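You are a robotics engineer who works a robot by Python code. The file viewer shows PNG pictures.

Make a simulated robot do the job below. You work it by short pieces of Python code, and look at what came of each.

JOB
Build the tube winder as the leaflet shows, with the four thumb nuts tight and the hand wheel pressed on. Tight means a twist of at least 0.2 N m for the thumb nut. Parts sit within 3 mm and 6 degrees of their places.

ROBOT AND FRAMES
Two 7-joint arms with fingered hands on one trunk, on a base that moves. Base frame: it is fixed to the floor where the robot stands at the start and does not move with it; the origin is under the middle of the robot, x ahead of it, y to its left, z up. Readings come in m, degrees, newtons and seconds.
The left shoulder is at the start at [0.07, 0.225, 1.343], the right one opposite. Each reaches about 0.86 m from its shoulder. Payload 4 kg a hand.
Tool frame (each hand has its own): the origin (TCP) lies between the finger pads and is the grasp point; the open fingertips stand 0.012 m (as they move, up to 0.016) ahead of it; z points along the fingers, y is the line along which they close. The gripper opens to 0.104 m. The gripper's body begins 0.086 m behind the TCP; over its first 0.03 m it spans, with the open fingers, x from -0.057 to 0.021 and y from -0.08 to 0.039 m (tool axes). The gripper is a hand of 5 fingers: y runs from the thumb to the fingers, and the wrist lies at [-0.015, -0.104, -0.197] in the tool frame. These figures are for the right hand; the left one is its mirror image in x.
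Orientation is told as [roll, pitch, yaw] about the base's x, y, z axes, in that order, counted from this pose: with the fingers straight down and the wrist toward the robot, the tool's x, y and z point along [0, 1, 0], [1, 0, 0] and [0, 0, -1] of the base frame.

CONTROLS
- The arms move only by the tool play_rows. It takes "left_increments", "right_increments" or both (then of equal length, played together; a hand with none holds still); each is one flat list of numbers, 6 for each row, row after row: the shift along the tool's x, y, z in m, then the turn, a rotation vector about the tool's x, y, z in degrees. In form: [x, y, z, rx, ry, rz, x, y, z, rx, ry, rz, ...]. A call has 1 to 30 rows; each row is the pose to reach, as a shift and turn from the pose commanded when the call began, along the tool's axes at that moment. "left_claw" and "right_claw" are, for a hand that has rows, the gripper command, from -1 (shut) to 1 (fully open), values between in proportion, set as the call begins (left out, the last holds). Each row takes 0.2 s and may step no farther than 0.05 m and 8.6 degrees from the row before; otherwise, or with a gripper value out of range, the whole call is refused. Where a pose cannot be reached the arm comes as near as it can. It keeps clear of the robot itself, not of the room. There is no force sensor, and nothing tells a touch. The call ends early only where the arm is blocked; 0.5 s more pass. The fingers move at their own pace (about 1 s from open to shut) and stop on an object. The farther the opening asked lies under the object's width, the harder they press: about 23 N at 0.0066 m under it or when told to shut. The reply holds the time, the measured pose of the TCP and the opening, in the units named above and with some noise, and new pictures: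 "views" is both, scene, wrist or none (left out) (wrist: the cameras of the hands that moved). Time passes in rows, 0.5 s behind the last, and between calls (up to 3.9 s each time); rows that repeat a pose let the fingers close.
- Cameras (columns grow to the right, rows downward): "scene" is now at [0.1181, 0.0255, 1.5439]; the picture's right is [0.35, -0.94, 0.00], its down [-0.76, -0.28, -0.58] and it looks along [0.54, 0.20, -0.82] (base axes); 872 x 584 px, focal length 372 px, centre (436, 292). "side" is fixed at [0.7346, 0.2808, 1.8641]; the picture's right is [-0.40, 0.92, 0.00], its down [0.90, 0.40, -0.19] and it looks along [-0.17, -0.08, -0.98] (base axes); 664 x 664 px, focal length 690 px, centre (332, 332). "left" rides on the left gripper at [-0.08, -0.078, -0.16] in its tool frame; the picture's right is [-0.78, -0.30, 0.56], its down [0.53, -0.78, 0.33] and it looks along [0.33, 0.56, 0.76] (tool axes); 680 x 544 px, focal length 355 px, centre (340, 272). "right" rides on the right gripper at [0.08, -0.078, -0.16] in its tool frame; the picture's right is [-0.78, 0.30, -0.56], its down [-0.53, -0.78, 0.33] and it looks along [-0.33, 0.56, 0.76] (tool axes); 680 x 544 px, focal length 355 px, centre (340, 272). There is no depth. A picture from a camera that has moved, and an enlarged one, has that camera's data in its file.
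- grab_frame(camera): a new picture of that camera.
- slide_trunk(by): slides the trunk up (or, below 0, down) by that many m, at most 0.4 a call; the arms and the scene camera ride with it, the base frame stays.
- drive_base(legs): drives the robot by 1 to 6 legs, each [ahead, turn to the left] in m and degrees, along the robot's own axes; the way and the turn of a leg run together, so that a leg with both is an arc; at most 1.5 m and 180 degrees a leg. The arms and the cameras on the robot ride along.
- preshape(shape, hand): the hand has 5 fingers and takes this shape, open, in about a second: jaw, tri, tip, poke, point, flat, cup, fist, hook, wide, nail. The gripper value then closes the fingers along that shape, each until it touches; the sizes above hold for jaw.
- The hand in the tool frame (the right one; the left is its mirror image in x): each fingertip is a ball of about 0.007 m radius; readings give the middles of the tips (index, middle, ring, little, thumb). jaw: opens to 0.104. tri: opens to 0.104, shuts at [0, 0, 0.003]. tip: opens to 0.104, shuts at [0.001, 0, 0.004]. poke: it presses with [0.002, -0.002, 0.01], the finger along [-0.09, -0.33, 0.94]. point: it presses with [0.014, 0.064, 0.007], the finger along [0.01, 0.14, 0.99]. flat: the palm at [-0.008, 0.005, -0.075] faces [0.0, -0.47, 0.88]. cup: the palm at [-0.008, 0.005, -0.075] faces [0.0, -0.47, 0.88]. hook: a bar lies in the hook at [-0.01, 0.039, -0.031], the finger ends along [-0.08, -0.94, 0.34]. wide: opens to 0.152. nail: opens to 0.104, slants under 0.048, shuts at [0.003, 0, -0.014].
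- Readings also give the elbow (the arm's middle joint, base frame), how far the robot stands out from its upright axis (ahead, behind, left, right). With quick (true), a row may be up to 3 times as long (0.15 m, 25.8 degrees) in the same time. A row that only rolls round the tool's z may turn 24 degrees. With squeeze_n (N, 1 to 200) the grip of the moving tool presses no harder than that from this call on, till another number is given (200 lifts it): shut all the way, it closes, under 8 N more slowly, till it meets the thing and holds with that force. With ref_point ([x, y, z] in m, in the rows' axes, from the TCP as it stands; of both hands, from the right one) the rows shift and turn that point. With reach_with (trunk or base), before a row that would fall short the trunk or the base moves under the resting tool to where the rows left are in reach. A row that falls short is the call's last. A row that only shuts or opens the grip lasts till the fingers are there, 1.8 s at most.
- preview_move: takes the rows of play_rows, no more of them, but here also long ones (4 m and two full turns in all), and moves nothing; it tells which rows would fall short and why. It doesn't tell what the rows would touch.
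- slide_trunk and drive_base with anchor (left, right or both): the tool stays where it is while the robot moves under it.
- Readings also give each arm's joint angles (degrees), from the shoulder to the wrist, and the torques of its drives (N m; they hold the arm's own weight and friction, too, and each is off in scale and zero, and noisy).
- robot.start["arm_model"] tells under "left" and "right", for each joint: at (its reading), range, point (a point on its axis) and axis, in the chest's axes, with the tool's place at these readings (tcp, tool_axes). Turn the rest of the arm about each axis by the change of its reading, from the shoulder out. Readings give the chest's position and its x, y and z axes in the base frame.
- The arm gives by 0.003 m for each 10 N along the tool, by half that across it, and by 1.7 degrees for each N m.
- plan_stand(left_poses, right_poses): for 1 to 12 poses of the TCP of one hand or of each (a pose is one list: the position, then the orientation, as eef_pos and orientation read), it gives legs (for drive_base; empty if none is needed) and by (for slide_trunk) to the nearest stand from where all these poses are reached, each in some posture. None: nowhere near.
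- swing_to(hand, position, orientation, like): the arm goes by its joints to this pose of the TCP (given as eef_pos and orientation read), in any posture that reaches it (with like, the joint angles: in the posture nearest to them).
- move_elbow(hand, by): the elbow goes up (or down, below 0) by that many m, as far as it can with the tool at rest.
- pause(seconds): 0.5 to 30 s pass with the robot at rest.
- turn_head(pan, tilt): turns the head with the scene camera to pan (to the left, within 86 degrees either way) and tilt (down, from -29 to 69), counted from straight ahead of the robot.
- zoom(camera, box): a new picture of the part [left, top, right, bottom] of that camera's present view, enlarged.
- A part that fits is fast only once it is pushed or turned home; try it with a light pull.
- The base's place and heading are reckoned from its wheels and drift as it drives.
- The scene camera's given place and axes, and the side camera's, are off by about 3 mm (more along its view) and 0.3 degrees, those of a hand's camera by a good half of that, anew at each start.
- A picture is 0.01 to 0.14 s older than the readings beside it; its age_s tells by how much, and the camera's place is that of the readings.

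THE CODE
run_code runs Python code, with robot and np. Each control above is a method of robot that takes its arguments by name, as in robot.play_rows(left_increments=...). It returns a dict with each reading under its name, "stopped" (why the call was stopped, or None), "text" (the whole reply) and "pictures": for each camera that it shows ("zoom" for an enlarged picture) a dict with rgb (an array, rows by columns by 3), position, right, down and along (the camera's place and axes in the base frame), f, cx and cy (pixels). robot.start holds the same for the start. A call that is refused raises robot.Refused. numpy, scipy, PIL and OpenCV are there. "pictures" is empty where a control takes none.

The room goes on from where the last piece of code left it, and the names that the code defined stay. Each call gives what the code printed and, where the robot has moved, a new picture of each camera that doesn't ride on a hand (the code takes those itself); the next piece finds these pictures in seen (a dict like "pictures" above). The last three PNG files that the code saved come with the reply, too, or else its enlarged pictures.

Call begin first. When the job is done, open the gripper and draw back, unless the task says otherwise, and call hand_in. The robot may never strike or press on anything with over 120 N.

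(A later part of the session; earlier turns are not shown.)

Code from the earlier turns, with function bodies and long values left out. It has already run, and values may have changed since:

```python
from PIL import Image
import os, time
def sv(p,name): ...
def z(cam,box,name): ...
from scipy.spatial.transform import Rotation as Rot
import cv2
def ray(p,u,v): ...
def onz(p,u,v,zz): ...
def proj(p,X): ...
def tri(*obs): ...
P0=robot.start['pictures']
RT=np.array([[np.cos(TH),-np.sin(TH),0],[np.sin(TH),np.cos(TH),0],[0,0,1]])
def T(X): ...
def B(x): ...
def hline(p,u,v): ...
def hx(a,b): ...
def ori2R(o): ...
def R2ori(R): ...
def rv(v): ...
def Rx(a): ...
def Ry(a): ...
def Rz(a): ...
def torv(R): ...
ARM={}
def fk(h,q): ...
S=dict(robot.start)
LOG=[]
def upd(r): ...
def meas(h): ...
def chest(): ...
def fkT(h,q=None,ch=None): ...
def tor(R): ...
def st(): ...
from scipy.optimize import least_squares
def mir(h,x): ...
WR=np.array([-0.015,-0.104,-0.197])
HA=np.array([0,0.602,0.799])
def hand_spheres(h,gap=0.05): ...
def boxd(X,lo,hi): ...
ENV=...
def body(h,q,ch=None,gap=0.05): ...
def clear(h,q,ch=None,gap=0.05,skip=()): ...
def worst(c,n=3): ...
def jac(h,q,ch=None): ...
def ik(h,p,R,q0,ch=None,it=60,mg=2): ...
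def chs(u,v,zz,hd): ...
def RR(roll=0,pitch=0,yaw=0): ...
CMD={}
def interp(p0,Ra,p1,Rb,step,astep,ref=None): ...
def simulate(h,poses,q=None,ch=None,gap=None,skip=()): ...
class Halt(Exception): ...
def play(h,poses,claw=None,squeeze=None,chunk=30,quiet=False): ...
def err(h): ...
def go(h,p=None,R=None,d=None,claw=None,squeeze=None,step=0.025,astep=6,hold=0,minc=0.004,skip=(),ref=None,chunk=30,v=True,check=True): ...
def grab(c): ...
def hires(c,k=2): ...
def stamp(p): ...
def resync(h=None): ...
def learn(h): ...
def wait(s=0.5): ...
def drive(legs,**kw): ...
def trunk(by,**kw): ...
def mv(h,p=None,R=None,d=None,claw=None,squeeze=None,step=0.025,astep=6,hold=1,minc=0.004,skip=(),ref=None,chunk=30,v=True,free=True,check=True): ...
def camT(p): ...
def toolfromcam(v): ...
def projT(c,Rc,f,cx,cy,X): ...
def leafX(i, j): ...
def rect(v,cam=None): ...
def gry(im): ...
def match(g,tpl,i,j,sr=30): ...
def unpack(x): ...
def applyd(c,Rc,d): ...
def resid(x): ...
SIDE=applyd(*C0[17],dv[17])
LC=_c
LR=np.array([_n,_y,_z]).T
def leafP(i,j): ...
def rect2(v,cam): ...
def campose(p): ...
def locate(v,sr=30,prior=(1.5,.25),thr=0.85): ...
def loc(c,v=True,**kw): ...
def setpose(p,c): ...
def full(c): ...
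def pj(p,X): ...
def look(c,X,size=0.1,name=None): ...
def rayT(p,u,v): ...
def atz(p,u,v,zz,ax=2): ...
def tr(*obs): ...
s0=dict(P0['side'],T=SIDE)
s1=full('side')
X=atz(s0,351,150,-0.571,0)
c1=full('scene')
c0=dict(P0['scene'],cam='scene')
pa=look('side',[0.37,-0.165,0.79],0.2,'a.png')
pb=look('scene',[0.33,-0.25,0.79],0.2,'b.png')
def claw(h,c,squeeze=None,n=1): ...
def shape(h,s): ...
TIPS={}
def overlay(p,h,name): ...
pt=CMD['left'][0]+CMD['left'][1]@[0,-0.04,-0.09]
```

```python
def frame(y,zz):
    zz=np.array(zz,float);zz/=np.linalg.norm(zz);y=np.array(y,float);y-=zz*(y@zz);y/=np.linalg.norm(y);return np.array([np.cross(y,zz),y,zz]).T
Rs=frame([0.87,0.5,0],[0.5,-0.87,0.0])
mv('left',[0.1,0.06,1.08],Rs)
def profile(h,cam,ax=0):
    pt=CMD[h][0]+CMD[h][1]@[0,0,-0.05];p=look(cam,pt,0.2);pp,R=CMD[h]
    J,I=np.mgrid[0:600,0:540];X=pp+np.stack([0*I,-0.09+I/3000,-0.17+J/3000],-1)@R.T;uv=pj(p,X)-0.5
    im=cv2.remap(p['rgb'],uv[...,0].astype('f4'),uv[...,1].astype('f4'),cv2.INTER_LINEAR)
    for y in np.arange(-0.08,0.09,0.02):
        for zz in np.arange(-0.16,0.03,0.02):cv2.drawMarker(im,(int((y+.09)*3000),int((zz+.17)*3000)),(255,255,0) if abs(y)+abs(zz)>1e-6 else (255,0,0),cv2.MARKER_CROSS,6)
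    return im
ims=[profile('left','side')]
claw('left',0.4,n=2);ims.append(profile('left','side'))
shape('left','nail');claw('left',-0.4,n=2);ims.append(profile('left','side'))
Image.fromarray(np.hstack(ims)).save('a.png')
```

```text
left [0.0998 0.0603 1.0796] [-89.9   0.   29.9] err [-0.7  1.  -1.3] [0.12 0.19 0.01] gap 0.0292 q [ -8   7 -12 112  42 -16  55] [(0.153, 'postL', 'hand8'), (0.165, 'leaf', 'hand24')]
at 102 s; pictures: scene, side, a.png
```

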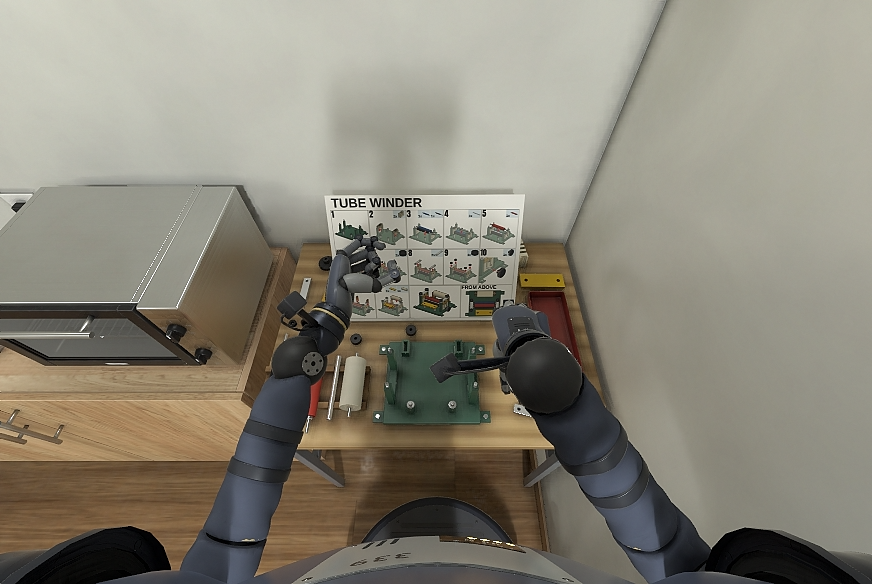

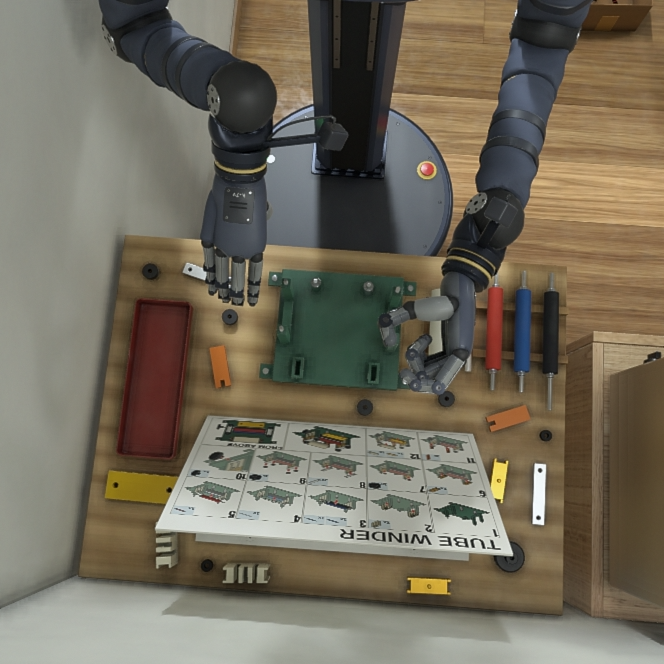

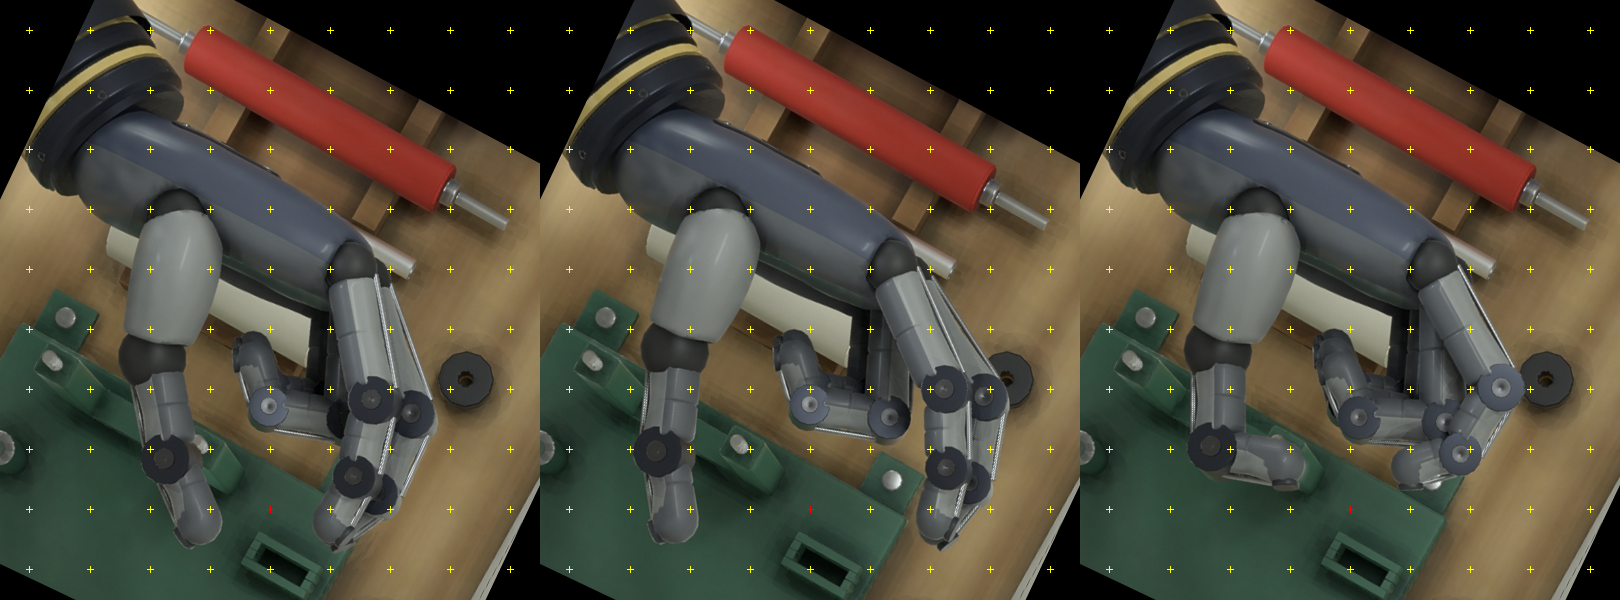

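```python
lib8=r'''
SHP={'left':'tri','right':'tri'}
def hand_spheres(h,gap=0.05,shp=None):
    shp=shp or SHP[h]
    L=[(WR,0.040),(WR+HA*0.03,0.038),(WR+HA*0.055,0.034),(np.array([0.08,-0.078,-0.16])-0.013*np.array([-.33,.56,.76]),0.023),(np.array([0.045,-0.074,-0.172]),0.012)]
    for y,zz in((-0.04,-0.118),(-0.012,-0.104),(0.016,-0.088)):
        for x in(0.005,-0.017,-0.039):L.append((np.array([x,y,zz]),0.019))
    g=gap/2+0.007;t=(gap-0.029)/0.044
    def chain(x,pts,rs):
        for i in range(len(pts)):
            L.append((np.array([x,*pts[i]]),rs[i]))
            if i:L.append((np.array([x,*(np.add(pts[i],pts[i-1])/2)]),min(rs[i],rs[i-1])))
    if shp=='nail':
        chain(0,[(-0.03,-0.095),(-0.044,-0.053),(-g-0.023,-0.021),(-g,-0.015)],[0.016,0.011,0.008,0.007])
        chain(0.006,[(0.027,-0.082),(g+0.027,-0.041),(g+0.015,-0.018),(g,-0.014)],[0.01,0.008,0.007,0.007])
    else:
        chain(0,[(-0.03,-0.095),(-0.039-0.006*t,-0.051),(-0.035-0.016*t,-0.018),(-g,0.003)],[0.016,0.011,0.008,0.007])
        chain(0.009 if shp!='tip' else 0.003,[(0.027,-0.082),(0.034+0.011*t,-0.038),(0.028+0.017*t,-0.012),(g,0.004)],[0.01,0.008,0.007,0.007])
    ext=[(0.03,-0.078),(0.047+0.011*t,-0.034),(0.035+0.018*t,-0.007),(g,0.004)];cur=[(0.025,-0.078),(0.028,-0.031),(0.0,-0.034),(-0.007,-0.052)];rs=[0.01,0.008,0.008,0.007]
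    chain(-0.009,ext if shp in('tri','jaw') else cur,rs)
    chain(-0.027,[(a-0.002,b-0.004) for a,b in ext] if shp=='jaw' else cur,rs)
    chain(-0.044,[(a-0.004,b-0.014) for a,b in ext] if shp=='jaw' else [(a-0.003,b-0.008) for a,b in cur],rs)
    return mir(h,np.array([a for a,b in L])),np.array([b for a,b in L])
_hs=hand_spheres;_hc={}
def hand_spheres(h,gap=0.05,shp=None):
    k=(h,round(gap,3),shp or SHP[h])
    if k not in _hc:_hc[k]=_hs(h,k[1],k[2])
    return _hc[k]
def shape(h,s):
    r=upd(robot.preshape(shape=s,hand=h));SHP[h]=s;return r
'''
exec(lib8);SHP={'left':'nail','right':'jaw'}
ch0=(np.zeros(3),np.eye(3))
D=[]
for a,b in zip(LOG[:-1],LOG[1:]):
    for h in('left','right'):
        qa,qb=np.array(a[h+'_joint angles']),np.array(b[h+'_joint angles'])
        if np.abs(qa-qb).max()<1:continue
        pa_,Ra,_,_=fk(h,qa);pb_,Rb,_,_=fk(h,qb);q=qa
        for p,R in interp(pa_,Ra,pb_,Rb,0.01,2):q,e=ik(h,p,R,q,ch0,mg=0)
        J=jac(h,qb,ch0)[2];n=np.linalg.svd(J)[2][-1];n*=np.sign(n[1]);mid=ARM[h]['rg'].mean(1)
        D.append((h,qa,qb));print(h,round(b['time']-a['time'],1),qa.round(),qb.round(),'null dev',round((qb-q)@n,1),'mid',round((mid-qb)@n,1),'zero',round(-qb@n,1),n.round(2))
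```

```text
left 1.6 [-22.  50.  27. 129.  50. -76.  15.] [  2.  42. -10. 134.  26. -87.  34.] null dev 0.3 mid 14.7 zero -30.2 [ 0.15  0.6  -0.41 -0.    0.2   0.28  0.58]
right 1.3 [  12.   -6.  -49.  130.  -25. -115.   34.] [  11.    7.  -37.  132.  -11. -106.   33.] null dev 5.5 mid -1.5 zero -47.8 [ 0.35  0.46 -0.34  0.    0.4  -0.11  0.62]
left 1.5 [  2.  42. -10. 134.  26. -87.  34.] [-15.  36.  -8. 133.   1. -54.  36.] null dev -0.2 mid -8.3 zero -47.2 [ 0.09  0.55 -0.34  0.   -0.21  0.01  0.73]
left 1.7 [-15.  36.  -8. 133.   1. -54.  36.] [  0.  10. -29. 120. -46. -83.  41.] null dev 4.6 mid -13.8 zero -61.0 [ 0.29  0.52 -0.43  0.    0.26 -0.45  0.44]
left 1.6 [  0.  10. -29. 120. -46. -83.  41.] [-14.  24. -15. 127. -18. -60.  59.] null dev 4.6 mid -26.6 zero -69.9 [ 0.16  0.56 -0.4   0.   -0.08 -0.19  0.68]
left 1.5 [-14.  24. -15. 127. -18. -60.  59.] [ -8.  17. -27. 123. -40. -56.  52.] null dev -1.3 mid -24.9 zero -71.1 [ 0.28  0.51 -0.43  0.   -0.03 -0.39  0.56]
left 1.8 [ -8.  17. -27. 123. -40. -56.  52.] [  1.   8. -38. 131. -65. -98.  46.] null dev 18.8 mid -20.7 zero -69.8 [ 0.38  0.47 -0.38  0.    0.28 -0.58  0.27]
left 2.9 [  1.   8. -38. 131. -65. -98.  46.] [ -3.  58. -29. 110.  -5. -15.  57.] null dev -2.1 mid -42.7 zero -60.7 [ 0.16  0.16 -0.27  0.   -0.58 -0.02  0.73]
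left 1.5 [ -3.  58. -29. 110.  -5. -15.  57.] [-33.  65.   4. 128.   1. -19.  76.] null dev 2.5 mid -59.7 zero -72.0 [-0.03  0.23 -0.1   0.   -0.61  0.    0.75]
left 1.5 [-33.  65.   4. 128.   1. -19.  76.] [-17.  82. -10. 139.  21. -54.  70.] null dev 0.5 mid -1.9 zero -49.0 [ 0.47  0.36 -0.64  0.   -0.15  0.14  0.45]
right 0.9 [  10.    7.  -37.  132.  -11. -106.   33.] [  9.  11. -49. 129. -25. -91.  44.] null dev 4.7 mid -23.5 zero -71.5 [ 0.46  0.39 -0.42  0.    0.27 -0.27  0.57]
right 1.0 [  9.  11. -49. 129. -25. -91.  44.] [ 11.   5. -54. 118. -42. -99.  49.] null dev 0.5 mid -29.7 zero -74.0 [ 0.45  0.33 -0.41  0.    0.39 -0.4   0.45]
right 0.9 [ 11.   5. -54. 118. -42. -99.  49.] [  12.    2.  -55.  113.  -47. -101.   51.] null dev -0.2 mid -29.5 zero -72.4 [ 0.45  0.32 -0.42  0.    0.43 -0.42  0.4 ]
right 1.1 [  12.    2.  -55.  113.  -47. -101.   51.] [  8.   3. -51. 114. -42. -93.  64.] null dev 0.6 mid -31.1 zero -76.0 [ 0.44  0.36 -0.43  0.    0.38 -0.4   0.44]
right 0.7 [  8.   3. -51. 114. -42. -93.  64.] [  6.   3. -50. 114. -41. -89.  69.] null dev -0.2 mid -32.0 zero -77.6 [ 0.44  0.37 -0.43  0.    0.35 -0.39  0.46]
right 1.2 [  6.   3. -50. 114. -41. -89.  69.] [  9.   7. -55. 111. -46. -82.  66.] null dev -0.7 mid -36.6 zero -80.7 [ 0.46  0.32 -0.48  0.    0.31 -0.43  0.41]
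right 0.7 [  9.   7. -55. 111. -46. -82.  66.] [ 10.   9. -56. 110. -48. -80.  65.] null dev -0.1 mid -37.9 zero -81.4 [ 0.47  0.31 -0.49  0.    0.31 -0.44  0.4 ]
right 1.1 [ 10.   9. -56. 110. -48. -80.  65.] [ 10.  -0. -56. 112. -56. -99.  59.] null dev 0.2 mid -28.6 zero -71.9 [ 0.46  0.31 -0.41  0.    0.42 -0.49  0.33]
right 1.2 [ 10.  -0. -56. 112. -56. -99.  59.] [  14.   -7.  -56.  110.  -63. -115.   55.] null dev 4.3 mid -26.0 zero -68.0 [ 0.45  0.3  -0.36  0.    0.49 -0.51  0.29]
right 1.1 [  14.   -7.  -56.  110.  -63. -115.   55.] [  12.   -0.  -55.  115.  -48. -104.   53.] null dev 1.3 mid -29.0 zero -72.3 [ 0.45  0.32 -0.39  0.    0.44 -0.44  0.4 ]
right 1.1 [  12.   -0.  -55.  115.  -48. -104.   53.] [ 11.   6. -51. 116. -32. -90.  48.] null dev -0.6 mid -27.1 zero -72.5 [ 0.45  0.36 -0.44  0.    0.34 -0.32  0.51]
right 1.2 [ 11.   6. -51. 116. -32. -90.  48.] [ 12.  13. -48. 114. -12. -75.  42.] null dev -0.7 mid -20.6 zero -66.5 [ 0.43  0.38 -0.5   0.    0.2  -0.13  0.6 ]
right 1.1 [ 12.  13. -48. 114. -12. -75.  42.] [ 12.  15. -46. 122. -18. -90.  40.] null dev 0.3 mid -20.6 zero -67.2 [ 0.43  0.39 -0.46  0.    0.29 -0.19  0.57]
right 0.7 [ 12.  15. -46. 122. -18. -90.  40.] [ 13.  16. -46. 124. -19. -95.  40.] null dev 1.0 mid -21.6 zero -67.9 [ 0.42  0.39 -0.45  0.    0.32 -0.2   0.57]
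right 0.8 [ 13.  16. -46. 124. -19. -95.  40.] [  5.   7. -37. 124. -25. -90.  28.] null dev -20.2 mid -5.1 zero -53.4 [ 0.36  0.47 -0.4   0.    0.29 -0.27  0.57]
right 1.1 [  5.   7. -38. 124. -25. -90.  29.] [  0.  14. -37. 136. -18. -96.  33.] null dev 7.3 mid -5.0 zero -54.2 [ 0.37  0.48 -0.38  0.    0.28 -0.19  0.61]
left 1.9 [-17.  83.  -9. 139.  21. -54.  70.] [ 18.  56. -39. 130.  41. -53.  18.] null dev -0.3 mid 5.0 zero -40.3 [ 0.48  0.33 -0.63  0.   -0.08  0.29  0.42]
left 4.2 [ 18.  56. -39. 131.  41. -53.  18.] [ -8.   7. -12. 112.  42. -16.  55.] null dev -0.5 mid -0.4 zero -19.1 [ 0.05  0.26 -0.2   0.   -0.55  0.18  0.75]
at 102 s; pictures: none, as the robot has not moved
```

```python
print(tr((pa,71,379),(pb,386,140)),tr((pa,68,152),(pb,435,279)))
X,_=tr((pa,71,379),(pb,386,140));zt=X[2]
for uv in[(71,379),(143,374),(71,360),(68,152),(401,374),(401,450),(619,450),(620,373),(420,450),(604,450),(455,450),(478,450),(501,450),(523,450),(545,450),(569,450)]:print(uv,(atz(pa,*uv,zt)*1000).round(1))
print('bottom',atz(pb,410,366,0.758),atz(pa,634,354,0.758),atz(pa,422,354,0.758),atz(pa,177,352,0.758))
print('spacer',atz(pa,320,366,0.768),atz(pa,291,366,0.768),'foot',atz(pa,265,243,0.762),atz(pa,664,271,0.762),atz(pa,269,205,0.762))
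print('table back',atz(pa,0,446,0.758),atz(pa,664,497,0.758),tr((pb,700,170),(s1,79.5,576.5)))
p1=look('side',[0.35,0.23,0.77],0.2,'a.png')
```

```text
(array([ 0.3877, -0.238 ,  0.8033]), [0.2, 0.2]) (array([ 0.3232, -0.2465,  0.8045]), [0.3, 0.3])
(71, 379) [ 387.8 -237.9  803.3]
(143, 374) [ 384.6 -216.8  803.3]
(71, 360) [ 382.4 -238.5  803.3]
(68, 152) [ 323.3 -247.1  803.3]
(401, 374) [ 378.5 -140.7  803.3]
(401, 450) [ 399.8 -138.3  803.3]
(619, 450) [394.7 -74.3 803.3]
(620, 373) [373.1 -76.1 803.3]
(420, 450) [ 399.4 -132.7  803.3]
(604, 450) [395.1 -78.7 803.3]
(455, 450) [ 398.6 -122.5  803.3]
(478, 450) [ 398.  -115.7  803.3]
(501, 450) [ 397.5 -108.9  803.3]
(523, 450) [ 397.  -102.5  803.3]
(545, 450) [396.5 -96.  803.3]
(569, 450) [395.9 -88.9 803.3]
bottom [ 0.3231 -0.2467  0.758 ] [ 0.3738 -0.0758  0.758 ] [ 0.379  -0.1411  0.758 ] [ 0.3845 -0.2167  0.758 ]
spacer [ 0.3836 -0.1705  0.768 ] [ 0.3843 -0.1794  0.768 ] foot [ 0.3496 -0.1926  0.762 ] [ 0.348  -0.0687  0.762 ] [ 0.3382 -0.1927  0.762 ]
table back [ 0.4163 -0.2676  0.758 ] [ 0.4148 -0.0626  0.758 ] (array([ 0.4161, -0.3649,  0.7571]), [0.9, 0.9])
at 102 s; pictures: a.png
```

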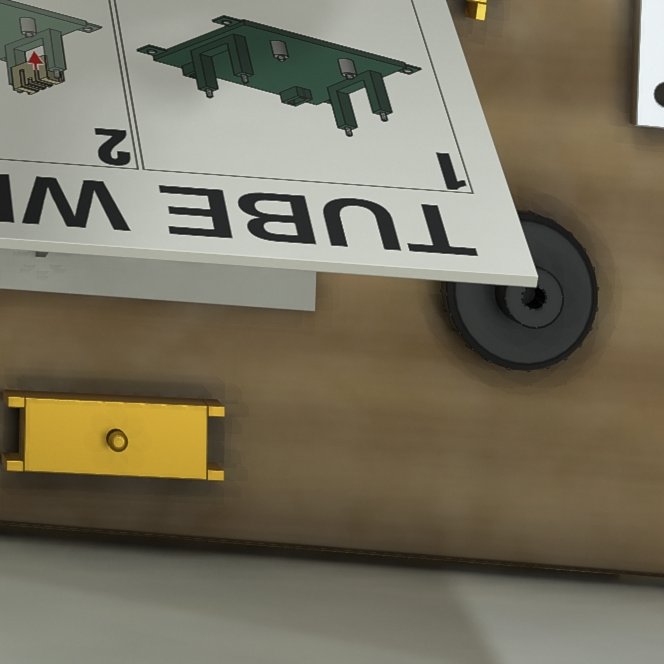

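```python
lib9=r'''
ZT=0.758
LC0=LC+LR@[0,0,0]
_e=[(leafP(i,j)) for i,j in((0,0),)]
ENV['table']=lambda X:boxd(X,[-0.135,-0.372,0.72],[0.416,0.368,ZT])
ENV['leaf']=lambda X:boxd((X-np.array([0.1545,0.0135,0.759]))@LR,[-0.002,-0.212,0],[0.006,0.212,0.308])
ENV['tray']=lambda X:boxd(X,[-0.03,-0.335,0.7],[0.245,-0.232,0.785])
def obox(c,ang,half):
    R=Rz(ang);c=np.array(c);half=np.array(half);return lambda X:boxd((X-c)@R,-half,half)
ENV['comb1']=obox([0.354,-0.232,0.781],8.1,[0.033,0.011,0.023])
ENV['comb2']=obox([0.3865,-0.1075,0.781],94.6,[0.033,0.011,0.023])
def torso(X,ch):
    x=(X-ch[0])@ch[1];return boxd(x,[-0.12,-0.10,-0.30],[0.08,0.10,0.3])-0.06
def plan_grasp(h,pt,yax,gap,shp,skip,ch0,q0,fix=False,ytol=3,zpref=None,mh=0.015,ma=0.035,tcpoff=(0,0,0),Rfix=None):
    SHP_=SHP[h];SHP[h]=shp;rg=ARM[h]['rg'];nh=len(hand_spheres(h,gap)[1])
    def un(x): return x[:7],(chs(*(ch0 if fix else x[7:]*[.01,.01,.01,1])))
    def f(x):
        q,ch=un(x);p,R,P,A=fkT(h,q,ch);X,r,n=body(h,q,ch,gap);m=np.r_[np.full(nh,mh),np.full(len(r)-nh,ma)]
        o=[(p+R@tcpoff-pt)*3000]
        if Rfix is not None:o.append(torv(R@Rfix.T)*5)
        else:o.append(np.degrees(R[:,1]-yax)/ytol)
        if zpref is not None:o.append(np.degrees(R[:,2]-zpref)/30)
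        for k,g in ENV.items():
            if k in skip:continue
            mm=m.copy()
            if k=='table':mm[:nh]=np.where(hand_spheres(h,gap)[0][:,2]>-0.03,0.0005,0.008)
            o.append(np.maximum(0,mm-(g(X)-r))*300)
        o.append(np.maximum(0,0.02-(torso(X[nh+4:],ch)-r[nh+4:]))*300)
        o.append(np.maximum(0,rg[:,0]+25-q)/5);o.append(np.maximum(0,q-rg[:,1]+20)/5)
        if not fix:
            u,v,zz,hd=x[7:];o.append([max(0,u+17),max(0,abs(v)-3)*(1 if u>-40 else 0),max(0,zz-143),max(0,115-zz),(hd-ch0[3])/40,(u-ch0[0]*100)/30,(zz-ch0[2]*100)/30])
        return np.concatenate(o)
    x0=np.r_[q0,np.array(ch0)*[100,100,100,1]];s=least_squares(f,x0,max_nfev=80);q,ch=un(s.x)
    p,R,P,A=fkT(h,q,ch);w=worst(clear(h,q,ch,gap,skip),4);SHP[h]=SHP_
    return dict(cost=round(s.cost,1),q=q.round(0),ch=(np.array(ch0) if fix else s.x[7:]*[.01,.01,.01,1]).round(3),R=R,p=p,w=w,elb=P[3].round(3))
def show(g):print(g['cost'],'ch',g['ch'],'q',g['q'],'y',g['R'][:,1].round(2),'z',g['R'][:,2].round(2),'elb',g['elb'],g['w'])
'''
exec(lib9)
for X in [(0.306,-0.197,1.023),(0.306,0.224,1.023)]:print(ENV['leaf'](np.array([X])))
print(atz(pa,66,185,1.026),atz(p1,538,281,1.026),(atz(pa,66,181,1.026)-[0.1545,0.0135,0.759])@LR,(atz(p1,538,277,1.026)-[0.1545,0.0135,0.759])@LR)
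q0=[40,10,-20,70,0,-30,0]
t0=time.time()
a=np.radians(8.1);n1=np.array([-np.sin(a),np.cos(a),0]);l1=np.array([np.cos(a),np.sin(a),0])
for yax,gap,nm in[(n1,0.04,'thick'),(l1,0.075,'ends')]:
    for hd in(0,25):
        g=plan_grasp('right',np.array([0.354,-0.232,0.792]),yax,gap,'tri',('comb1',),[-0.2,0.02,1.3,hd],q0);print(nm,end=' ');show(g)
a=np.radians(4.6);n2=np.array([np.cos(a),np.sin(a),0]);l2=np.array([-np.sin(a),np.cos(a),0])
for yax,gap,nm in[(n2,0.034,'c2 thick'),(l2,0.075,'c2 ends')]:
    for hd in(0,25):
        g=plan_grasp('right',np.array([0.3865,-0.1075,0.792]),yax,gap,'tri',('comb1','comb2'),[-0.2,0.02,1.3,hd],q0,ytol=8);print(nm,end=' ');show(g)
print(time.time()-t0)
```

```text
[0.0016]
[-0.0023]
[ 0.3087 -0.1933  1.026 ] [0.3039 0.2248 1.026 ] [-0.0035 -0.2088  0.3066] [-0.0031  0.2094  0.3068]
thick 2.5 ch [-0.198  0.017  1.299  0.158] q [  28.   14.   -3.   60.   46.  -88. -106.] y [-0.13  0.99 -0.11] z [ 0.16 -0.09 -0.98] elb [ 0.042 -0.288  1.027] [(0.019, 'table', 'hand26'), (0.024, 'back', 'hand45'), (0.031, 'rwall', 'hand0'), (0.041, 'comb2', 'hand29')]
thick 2.6 ch [-0.216 -0.01   1.381  9.504] q [  26.   17.    2.   46.   47.  -75. -114.] y [-0.13  0.99 -0.11] z [ 0.16 -0.09 -0.98] elb [ 0.059 -0.289  1.105] [(0.019, 'table', 'hand26'), (0.024, 'back', 'hand45'), (0.031, 'rwall', 'hand0'), (0.041, 'comb2', 'hand29')]
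ends 13.7 ch [-0.2    0.025  1.3    0.008] q [  7.   2.  18.  83.  37. -54. -34.] y [0.97 0.13 0.19] z [ 0.15  0.27 -0.95] elb [-0.07  -0.218  0.975] [(0.008, 'back', 'hand29'), (0.013, 'leaf', 'hand3'), (0.016, 'table', 'hand19'), (0.033, 'rwall', 'hand0')]
ends 13.4 ch [-0.265 -0.025  1.35  18.054] q [ -0.  15.  11.  78.  28. -33. -14.] y [0.96 0.18 0.2 ] z [ 0.19  0.08 -0.98] elb [-0.083 -0.299  1.033] [(0.009, 'back', 'hand31'), (0.011, 'leaf', 'hand3'), (0.015, 'table', 'hand19'), (0.035, 'rwall', 'up6')]
c2 thick 46.8 ch [-0.191  0.006  1.291  0.754] q [  19.    2.   15.   52.   83.  -73. -130.] y [0.07 0.77 0.63] z [ 0.53  0.51 -0.68] elb [ 0.008 -0.233  0.986] [(0.01, 'back', 'hand43'), (0.01, 'table', 'hand19'), (0.012, 'leaf', 'hand3'), (0.014, 'tray', 'hand3')]
c2 thick 314.3 ch [-0.359 -0.028  1.263 17.155] q [ 25.  22. -30.  67.  -8. -28. -11.] y [0.56 0.82 0.09] z [ 0.64 -0.36 -0.68] elb [-0.05  -0.288  0.99 ] [(-0.031, 'leaf', 'hand1'), (0.008, 'back', 'hand31'), (0.02, 'table', 'hand26'), (0.046, 'rwall', 'up6')]
c2 ends 1.5 ch [-0.174 -0.03   1.3    2.875] q [   9.    9.   -7.   72.   78.  -55. -139.] y [-0.24  0.95  0.17] z [ 0.71  0.3  -0.64] elb [-0.019 -0.299  0.981] [(0.015, 'tray', 'hand3'), (0.017, 'back', 'hand19'), (0.017, 'table', 'hand19'), (0.023, 'leaf', 'hand1')]
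c2 ends 299.2 ch [-0.326 -0.024  1.332 22.715] q [ 22.  29. -42.  64. -14. -30. -26.] y [ 0.26  0.88 -0.41] z [ 0.78 -0.44 -0.44] elb [-0.003 -0.293  1.063] [(-0.031, 'leaf', 'hand1'), (0.0, 'table', 'hand26'), (0.011, 'back', 'hand33'), (0.041, 'rwall', 'up6')]
4.939326524734497
at 102 s; pictures: none, as the robot has not moved
```

```python
ENV['leaf']=lambda X:boxd((X-np.array([0.1545,0.0135,0.759]))@LR,[-0.004,-0.2105,0],[0.002,0.2105,0.308])
def seeds(h,pt,Rl,chl,n=3):
    out=[];rng=np.random.default_rng(0)
    for R in Rl:
        for ch in chl:
            best=None
            for k in range(n):
                q,e=ik(h,pt,R,np.array([25,15,0,65,0,-30,0])+rng.normal(size=7)*[10,5,15,10,60,30,60],chs(*ch))
                sc_=e*1000+abs(q[1]-15)/10+abs(q[2])/10
                if best is None or sc_<best[0]:best=(sc_,q)
            out.append((ch,best[1]))
    return out
pt=np.array([0.3865,-0.1075,0.790])
for nm,yax,Rl,gap in[('thick',n2,[frame([1,0,0],[0,np.sin(a),-np.cos(a)]) for a in np.radians([50,75])],0.032),('ends',l2,[frame([0,1,0],[.4,.4,-1])],0.072)]:
    for ch,q in seeds('right',pt,Rl,[[-0.2,0.02,1.25,0],[-0.2,0.02,1.25,25]]):
        g=plan_grasp('right',pt,yax,gap,'tri',('comb1','comb2'),ch,q,ytol=4,mh=0.012);print(nm,end=' ');show(g)
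ENV['capB']=obox([0.387,0.169,0.763],90,[0.033,0.011,0.006])
ENV['wheel']=obox([0.336,0.290,0.768],0,[0.023,0.023,0.012])
pt=np.array([0.387,0.169,0.768])
for nm,yax,Rl,gap in[('capthick',np.array([1.,0,0]),[frame([1,0,0],[0,-np.sin(a),-np.cos(a)]) for a in np.radians([30,55])],0.032),('capends',np.array([0,-1.,0]),[frame([0,-1,0],[.1,0,-1])],0.072)]:
    for ch,q in seeds('left',pt,Rl,[[-0.2,0.02,1.25,0],[-0.2,0.02,1.25,-25]]):
        g=plan_grasp('left',pt,yax,gap,'tip',('capB',),ch,q,ytol=4,mh=0.012);print(nm,end=' ');show(g)
pt=np.array([0.3836,-0.1705,0.769])
for yy in (0,30,60,90):
    yax=Rz(yy)@[1,0,0]
    for ch,q in seeds('right',pt,[frame(yax,[.2,.3,-1])],[[-0.2,0.02,1.25,0]]):
        g=plan_grasp('right',pt,yax,0.028,'tip',('comb1','comb2'),ch,q,ytol=3,mh=0.012,zpref=np.array([0,0,-1.]));print('spacer',yy,end=' ');show(g)
```

```text
thick 92.8 ch [-0.226  0.03   1.31  -1.312] q [ 23.  19. -32.  52.  99. -25.   8.] y [ 0.91 -0.31 -0.28] z [ 0.18  0.89 -0.42] elb [-0.024 -0.299  1.027] [(-0.005, 'back', 'hand29'), (-0.005, 'table', 'hand43'), (0.009, 'leaf', 'hand3'), (0.035, 'rwall', 'up6')]
thick 92.8 ch [-0.203  0.03   1.313 26.614] q [-15.  26.  10.  77.  97. -25.  10.] y [ 0.91 -0.31 -0.28] z [ 0.18  0.89 -0.42] elb [-0.026 -0.299  1.023] [(-0.005, 'back', 'hand29'), (-0.005, 'table', 'hand43'), (0.009, 'leaf', 'hand3'), (0.035, 'rwall', 'up6')]
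thick 92.8 ch [-0.221  0.022  1.314 -0.886] q [ 21.  18. -29.  53.  95. -25.   9.] y [ 0.91 -0.31 -0.28] z [ 0.18  0.89 -0.42] elb [-0.026 -0.299  1.025] [(-0.005, 'back', 'hand29'), (-0.005, 'table', 'hand43'), (0.009, 'leaf', 'hand3'), (0.035, 'rwall', 'up6')]
thick 92.8 ch [-0.203  0.03   1.313 26.59 ] q [-15.  26.  10.  77.  97. -25.  10.] y [ 0.91 -0.31 -0.28] z [ 0.18  0.89 -0.42] elb [-0.026 -0.299  1.023] [(-0.005, 'back', 'hand29'), (-0.005, 'table', 'hand43'), (0.009, 'leaf', 'hand3'), (0.035, 'rwall', 'up6')]
ends 5.1 ch [-0.215  0.002  1.305 -0.618] q [  21.   14.  -21.   57.   92.  -50. -147.] y [-0.23  0.96  0.15] z [ 0.73  0.28 -0.63] elb [-0.014 -0.299  1.012] [(0.012, 'tray', 'hand3'), (0.017, 'back', 'hand19'), (0.017, 'table', 'hand19'), (0.023, 'leaf', 'hand1')]
ends 5.1 ch [-0.195  0.016  1.307 25.625] q [ -12.   24.   13.   80.   98.  -50. -146.] y [-0.23  0.96  0.15] z [ 0.73  0.28 -0.63] elb [-0.014 -0.299  1.009] [(0.012, 'tray', 'hand3'), (0.017, 'back', 'hand19'), (0.017, 'table', 'hand19'), (0.023, 'leaf', 'hand1')]
capthick 42.8 ch [-0.2    0.03   1.249 -0.053] q [ 11.  16. -14.  79.  46. -38.  21.] y [0.98 0.18 0.01] z [ 0.13 -0.66 -0.74] elb [-0.048  0.341  0.94 ] [(-0.001, 'back', 'hand22'), (-0.0, 'leaf', 'hand3'), (0.001, 'table', 'hand19'), (0.02, 'wheel', 'hand10')]
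capthick 42.8 ch [ -0.2     0.028   1.249 -24.993] q [-17.  26.  12.  94.  53. -31.  26.] y [0.98 0.18 0.01] z [ 0.13 -0.66 -0.74] elb [-0.039  0.366  0.963] [(-0.001, 'back', 'hand22'), (-0.0, 'leaf', 'hand3'), (0.001, 'table', 'hand19'), (0.02, 'wheel', 'hand10')]
capthick 42.8 ch [-0.201 -0.03   1.251  0.115] q [ 13.  25. -17.  76.  60. -35.  15.] y [0.98 0.18 0.01] z [ 0.13 -0.66 -0.74] elb [-0.046  0.329  0.961] [(-0.001, 'back', 'hand22'), (-0.0, 'leaf', 'hand3'), (0.001, 'table', 'hand19'), (0.02, 'wheel', 'hand10')]
capthick 42.8 ch [ -0.201  -0.03    1.25  -24.956] q [-21.  32.  16.  90.  69. -30.  14.] y [0.98 0.18 0.01] z [ 0.13 -0.66 -0.74] elb [-0.04   0.339  0.983] [(-0.001, 'back', 'hand22'), (-0.0, 'leaf', 'hand3'), (0.001, 'table', 'hand19'), (0.02, 'wheel', 'hand10')]
capends 1.0 ch [-0.203  0.03   1.249  0.374] q [  21.   18.  -21.   74.   66.  -55. -105.] y [-0.06 -1.    0.06] z [ 0.55 -0.08 -0.83] elb [-0.006  0.354  0.961] [(-0.002, 'table', 'hand19'), (0.014, 'back', 'hand43'), (0.023, 'leaf', 'hand3'), (0.035, 'oven', 'up6')]
capends 1.0 ch [ -0.2     0.03    1.249 -24.991] q [ -10.   26.   14.   93.   69.  -56. -104.] y [-0.06 -1.    0.06] z [ 0.55 -0.08 -0.83] elb [-0.006  0.354  0.957] [(-0.002, 'table', 'hand19'), (0.014, 'back', 'hand43'), (0.023, 'leaf', 'hand3'), (0.035, 'oven', 'up6')]
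spacer 0 28.0 ch [-0.2   -0.022  1.25   0.007] q [ 11.   2.   1.  83.  26. -53.  16.] y [ 0.97 -0.22 -0.05] z [ 0.08  0.55 -0.83] elb [-0.048 -0.259  0.93 ] [(0.001, 'back', 'hand22'), (0.001, 'leaf', 'hand3'), (0.001, 'table', 'hand26'), (0.069, 'rwall', 'up0')]
spacer 30 69.9 ch [-0.2   -0.008  1.25   0.011] q [  9.   9.  -3.  81.  53. -43. -52.] y [0.77 0.5  0.39] z [ 0.31  0.24 -0.92] elb [-0.06  -0.285  0.931] [(-0.012, 'leaf', 'hand3'), (-0.007, 'table', 'hand19'), (0.0, 'back', 'hand43'), (0.049, 'rwall', 'up6')]
spacer 60 18.0 ch [-0.2    0.03   1.25   0.001] q [ 14.  18.  -9.  80.  59. -54. -90.] y [0.27 0.95 0.14] z [ 0.48 -0.01 -0.87] elb [-0.037 -0.292  0.948] [(-0.001, 'table', 'hand19'), (0.006, 'leaf', 'hand3'), (0.007, 'back', 'hand43'), (0.042, 'rwall', 'up6')]
spacer 90 0.5 ch [-0.218  0.03   1.262 -1.58 ] q [  25.   18.  -17.   65.   64.  -61. -106.] y [-0.    1.    0.01] z [ 0.48  0.01 -0.88] elb [-0.005 -0.299  0.986] [(-0.001, 'table', 'hand26'), (0.012, 'back', 'hand43'), (0.035, 'rwall', 'up6'), (0.038, 'leaf', 'hand3')]
at 102 s; pictures: none, as the robot has not moved
```

```python
lib10=r'''
from scipy.ndimage import map_coordinates
def bx(lo,hi): lo=np.array(lo)*1e-3;hi=np.array(hi)*1e-3;return ('b',(lo+hi)/2,np.abs(hi-lo)/2)
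def cy(c,ax,r,a,b):
    c=np.array(c,float)*1e-3;c[ax]=(a+b)*5e-4;return ('c',c,ax,r*1e-3,abs(b-a)*5e-4)
def sdf1(g,X):
    if g[0]=='b':return boxd(X,g[1]-g[2],g[1]+g[2])
    d=X-g[1];a=np.abs(d[:,g[2]])-g[4];r=np.sqrt(np.maximum((d**2).sum(1)-d[:,g[2]]**2,0))-g[3];q=np.stack([a,r],1)
    return np.linalg.norm(np.maximum(q,0),axis=1)+np.minimum(q.max(1),0)
class Part:
    def __init__(s,prims,holes=(),ds=0.0015):
        s.P=list(prims);s.H=list(holes);s.ds=ds;pts=[];tan=[];E=np.eye(3)
        for g in s.P+s.H:
            if g[0]=='b':
                for a in range(3):
                    b,c=(a+1)%3,(a+2)%3;n=max(2,int(2*g[2][a]/ds))
                    for sb in(-1,1):
                        for sc in(-1,1):
                            for t in(np.arange(n)+.5)/n*2-1:pts.append(g[1]+E[a]*t*g[2][a]+E[b]*sb*g[2][b]+E[c]*sc*g[2][c]);tan.append([E[a],E[b],E[c]])
            else:
                a=g[2];b,c=(a+1)%3,(a+2)%3;n=max(16,int(2*np.pi*g[3]/ds))
                for sa in(-1,1):
                    for t in np.arange(n)/n*2*np.pi:
                        r=E[b]*np.cos(t)+E[c]*np.sin(t);pts.append(g[1]+E[a]*sa*g[4]+r*g[3]);tan.append([np.cross(E[a],r),r,E[a]])
        pts=np.array(pts);tan=np.array(tan);occ=sum(s.inside(pts+1.5e-4*(i*tan[:,1]+j*tan[:,2])).astype(int) for i in(-1,1) for j in(-1,1))
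        k=(occ==1)|(occ==3);s.X=pts[k];s.Tn=tan[k,0];s.cvx=occ[k]==1
    def sdf(s,X):
        d=np.min([sdf1(g,X) for g in s.P],0)
        for g in s.H:d=np.maximum(d,-sdf1(g,X))
        return d
    def inside(s,X):return s.sdf(X)<0
    def edges(s,cl):
        X=[s.X[s.cvx]];Tn=[s.Tn[s.cvx]];E=np.eye(3)
        for g in s.P:
            if g[0]=='c':
                a=g[2];d=cl-g[1];d[a]=0;L=np.linalg.norm(d)
                if L<g[3]*1.2:continue
                d/=L;e=np.cross(E[a],d);ca=g[3]/L;n=max(2,int(2*g[4]/s.ds))
                for sg in(-1,1):
                    x=g[1]+g[3]*(d*ca+sg*e*np.sqrt(1-ca*ca))+E[a]*(((np.arange(n)+.5)/n*2-1)*g[4])[:,None];x=x[s.sdf(x)>-1e-4];X.append(x);Tn.append(np.tile(E[a],(len(x),1)))
        return np.vstack(X),np.vstack(Tn)
    def hidden(s,X,cl,t0=0.0008,tmax=0.25):
        d=cl-X;L=np.linalg.norm(d,axis=1);d=d/L[:,None];t=np.full(len(X),t0);hid=np.zeros(len(X),bool);act=np.ones(len(X),bool)
        for i in range(70):
            k=np.where(act)[0]
            if len(k)==0:break
            f=s.sdf(X[k]+d[k]*t[k,None]);hid[k]=f<-6e-5;t[k]+=np.maximum(f,0.0006);act[k]=~hid[k]&(t[k]<np.minimum(tmax,L[k]))
        return hid
def handhid(p,X):
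    c=p['T'][0];hid=np.zeros(len(X),bool);d=X-c;L=np.linalg.norm(d,axis=1);d=d/L[:,None]
    for h in('left','right'):
        s=p['S'];pp=T(s[h+'_eef_pos']);R=RT.T@ori2R(s[h+'_orientation']);Hs,Hr=hand_spheres(h,s[h+'_finger_gap'],s[h+'_shape'] if s[h+'_shape'] in('jaw','tri','tip','nail') else 'tri')
        C=pp+Hs@R.T;el=T(s[h+'_elbow']);C=np.vstack([C,el+(C[0]-el)*np.linspace(0,1,9)[:,None]]);r=np.r_[Hr+0.0012,np.full(9,0.046)]
        for cc,rr in zip(C,r):
            if np.linalg.norm(cc-c)<rr+0.01:continue
            t=np.clip(d@(cc-c),0,L);hid|=np.linalg.norm(c+d*t[:,None]-cc,axis=1)<rr
    return hid
def visible(p,part,pose,occ=(),hand=True):
    t,R=pose;cl=R.T@(p['T'][0]-t);X,Tn=part.edges(cl);Xw=t+X@R.T;uv=pj(p,Xw);hh,w=p['rgb'].shape[:2]
    k=(uv[:,0]>6)&(uv[:,0]<w-6)&(uv[:,1]>6)&(uv[:,1]<hh-6)&((Xw-p['T'][0])@p['T'][1][:,2]>0.02);X,Tn,Xw=X[k],Tn[k],Xw[k]
    k=~part.hidden(X,cl)
    if hand:k&=~handhid(p,Xw)
    for o,(t2,R2) in occ:k&=~o.hidden((Xw-t2)@R2,R2.T@(p['T'][0]-t2))
    return X[k],Tn[k]
def findedges(p,Xw,Tw,sr):
    if 'lab' not in p:
        g=np.sqrt(p['rgb'].astype('f4')+8)*16;p['lab']=cv2.GaussianBlur(g,(0,0),1.0)
    uv=pj(p,Xw);t=pj(p,Xw+Tw*1e-4)-uv;tl=np.linalg.norm(t,axis=1);t/=np.maximum(tl,1e-9)[:,None];n=np.stack([-t[:,1],t[:,0]],1)
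    sc=p['f']/np.mean((Xw-p['T'][0])@p['T'][1][:,2]);R=max(2.5,sr*sc);s=np.arange(-R-1,R+1.01,0.5);pr=0
    for a in(-2,-1,0,1,2):
        q=uv[:,None]+n[:,None]*s[None,:,None]+t[:,None]*a-0.5
        pr=pr+np.stack([map_coordinates(p['lab'][...,c],[q[...,1],q[...,0]],order=1,mode='nearest') for c in range(3)],-1)/5
    g=np.linalg.norm(pr[:,2:]-pr[:,:-2],axis=2);s=s[1:-1];pk=np.zeros_like(g);m=(g[:,1:-1]>=g[:,2:])&(g[:,1:-1]>=g[:,:-2]);pk[:,1:-1]=np.where(m,g[:,1:-1],0)
    i=(np.sqrt(pk)*np.exp(-0.5*(s/(0.8*R))**2)).argmax(1);ar=np.arange(len(i));gm=pk[ar,i];ok=(gm>3.0)&(tl>0.3e-4*sc)
    return uv+n*s[i][:,None],n,ok,np.minimum(gm/10,1),sc
def fit(pics,part,pose,srs=(0.003,0.0015,0.0008,0.0005),sig=(5,5,5,5,5,5),occ=(),v=True,hand=True):
    t0,R0_=pose;x=np.zeros(6);sig=np.array(sig,float);mk=lambda x:(t0+x[:3]*1e-3,rv(x[3:])@R0_)
    for sr in srs:
        t,R=mk(x);D=[]
        for p in pics:
            X,Tn=visible(p,part,(t,R),occ,hand)
            if len(X)<3:continue
            e,n,ok,w,sc=findedges(p,t+X@R.T,Tn@R.T,sr);D.append((p,X[ok],e[ok],n[ok],w[ok],sc))
        def res(x):
            t,R=mk(x);return [((pj(p,t+X@R.T)-e)*n).sum(1)/sc*1000 for p,X,e,n,w,sc in D]
        s0=max(0.1,sr*1000/5);W=np.concatenate([d[4] for d in D])
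        for it in range(6):
            r=np.concatenate(res(x));ww=np.sqrt(W/(1+(r/(s0*(2 if it<2 else 1)))**2))/0.5
            x=least_squares(lambda x:np.r_[np.concatenate(res(x))*ww,x/sig],x,max_nfev=3).x
    out=mk(x)
    if v:print('fit',(out[0]*1000).round(1),'rot',Rot.from_matrix(out[1]).as_euler('xyz',degrees=True).round(2),'| n,inl',[(len(r),round(float((np.abs(r)<0.2).mean()),2)) for r in res(x)])
    return out
def draw(p,items,occ=(),hand=True):
    im=np.ascontiguousarray(p['rgb']).copy()
    for k,(part,pose) in enumerate(items):
        X,Tn=visible(p,part,pose,list(occ)+[it for j,it in enumerate(items) if j!=k],hand)
        for u,v in pj(p,pose[0]+X@pose[1].T):cv2.circle(im,(int((u-.5)*16),int((v-.5)*16)),14,[(255,0,255),(0,255,255),(255,255,0),(255,60,0)][k%4],-1,cv2.LINE_AA,4)
    return im
def sheet(ims,name='a.png',hh=520):
    ims=[i['rgb'] if isinstance(i,dict) else i for i in ims]
    ims=[i[:,(i.shape[1]-int(i.shape[0]*1.1))//2:][:,:int(i.shape[0]*1.1)] if i.shape[1]>i.shape[0]*1.1 else i for i in ims]
    Image.fromarray(np.hstack([cv2.resize(i,(int(i.shape[1]*hh/i.shape[0]),hh),interpolation=cv2.INTER_AREA) for i in ims])).save(name)
'''
exec(lib10)
# comb: x along length, y thickness, z up from bottom
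def mkcomb(L=55,Lf=65,t=21.5,H=45.5,fl=3.2,sw=6.6,pit=13.4,d1=30,d2=14):
    return Part([bx([-L/2,-t/2,0],[L/2,t/2,H])]+[bx([-Lf/2,s*t/2,0],[Lf/2,s*(t/2-fl),H]) for s in(-1,1)],[bx([c-sw/2,-20,H-d],[c+sw/2,20,H+5]) for c,d in((-pit,d1),(0,d2),(pit,d1))])
COMB=mkcomb()
def mkframe(pu=16,pv=14,top=96.5,pl=12,sill=19):
    P=[bx([-82,-100,0],[102.5,100,pl])]
    for s in(-1,1):
        P+=[bx([-36,s*84-pv/2,pl],[36,s*84+pv/2,sill])]
        for a in(-1,1):P+=[bx([a*36-pu/2,s*84-pv/2,0],[a*36+pu/2,s*84+pv/2,top]),cy([a*36,s*84,0],2,3,top,top+16)]
        P+=[cy([-54,s*42,0],2,7.5,0,45),cy([-54,s*42,0],2,2.7,45,53.5),bx([65.3,s*59.5-8.7,0],[98.7,s*59.5+8.7,32])]
    return Part(P,[bx([70.4,s*59.5-3.9,pl],[93.6,s*59.5+3.9,40]) for s in(-1,1)])
FRAME=mkframe();FP=(np.array([-0.00875,0.0003,ZT]),Rz(0.1))
mv('left',[-0.02,0.2,0.98],RR(0,-5,-10))
for c in('left','right','scene'):loc(c)
pics=[look(c,[-0.009,v_,0.82],0.14) for v_ in(0.075,-0.075) for c in('side','scene','left' if v_>0 else 'right')]
FP=fit(pics,FRAME,FP,srs=(0.0015,0.0008,0.0005))
sheet([draw(p,[(FRAME,FP)]) for p in pics[:3]],'a.png');sheet([draw(p,[(FRAME,FP)]) for p in pics[3:]],'b.png')
```

```text
left [-0.0201  0.2001  0.9801] [  0.   -5.1 -10. ] err [-0.5  0.4  0.4] [ 0.14 -0.33 -0.08] gap 0.031 q [ -5  44 -21 134  16 -70  35] [(0.151, 'postL', 'hand26'), (0.192, 'oven', 'hand45')]
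loc left n 84 d [ 0.11  0.51  0.56 -0.05 -0.11 -0.08] res 0.02
loc right n 82 d [ 0.61 -0.   -0.12  0.08 -0.08  0.04] res 0.03
loc scene n 112 d [-0.29 -0.03 -0.08 -0.    0.    0.02] res 0.04
fit [ -8.3   0.7 757.2] rot [ 0.08 -0.28  0.23] | n,inl [(322, 0.74), (762, 0.37), (732, 0.61), (357, 0.46), (559, 0.5), (567, 0.53)]
at 106 s; pictures: scene, side, a.png, b.png
```

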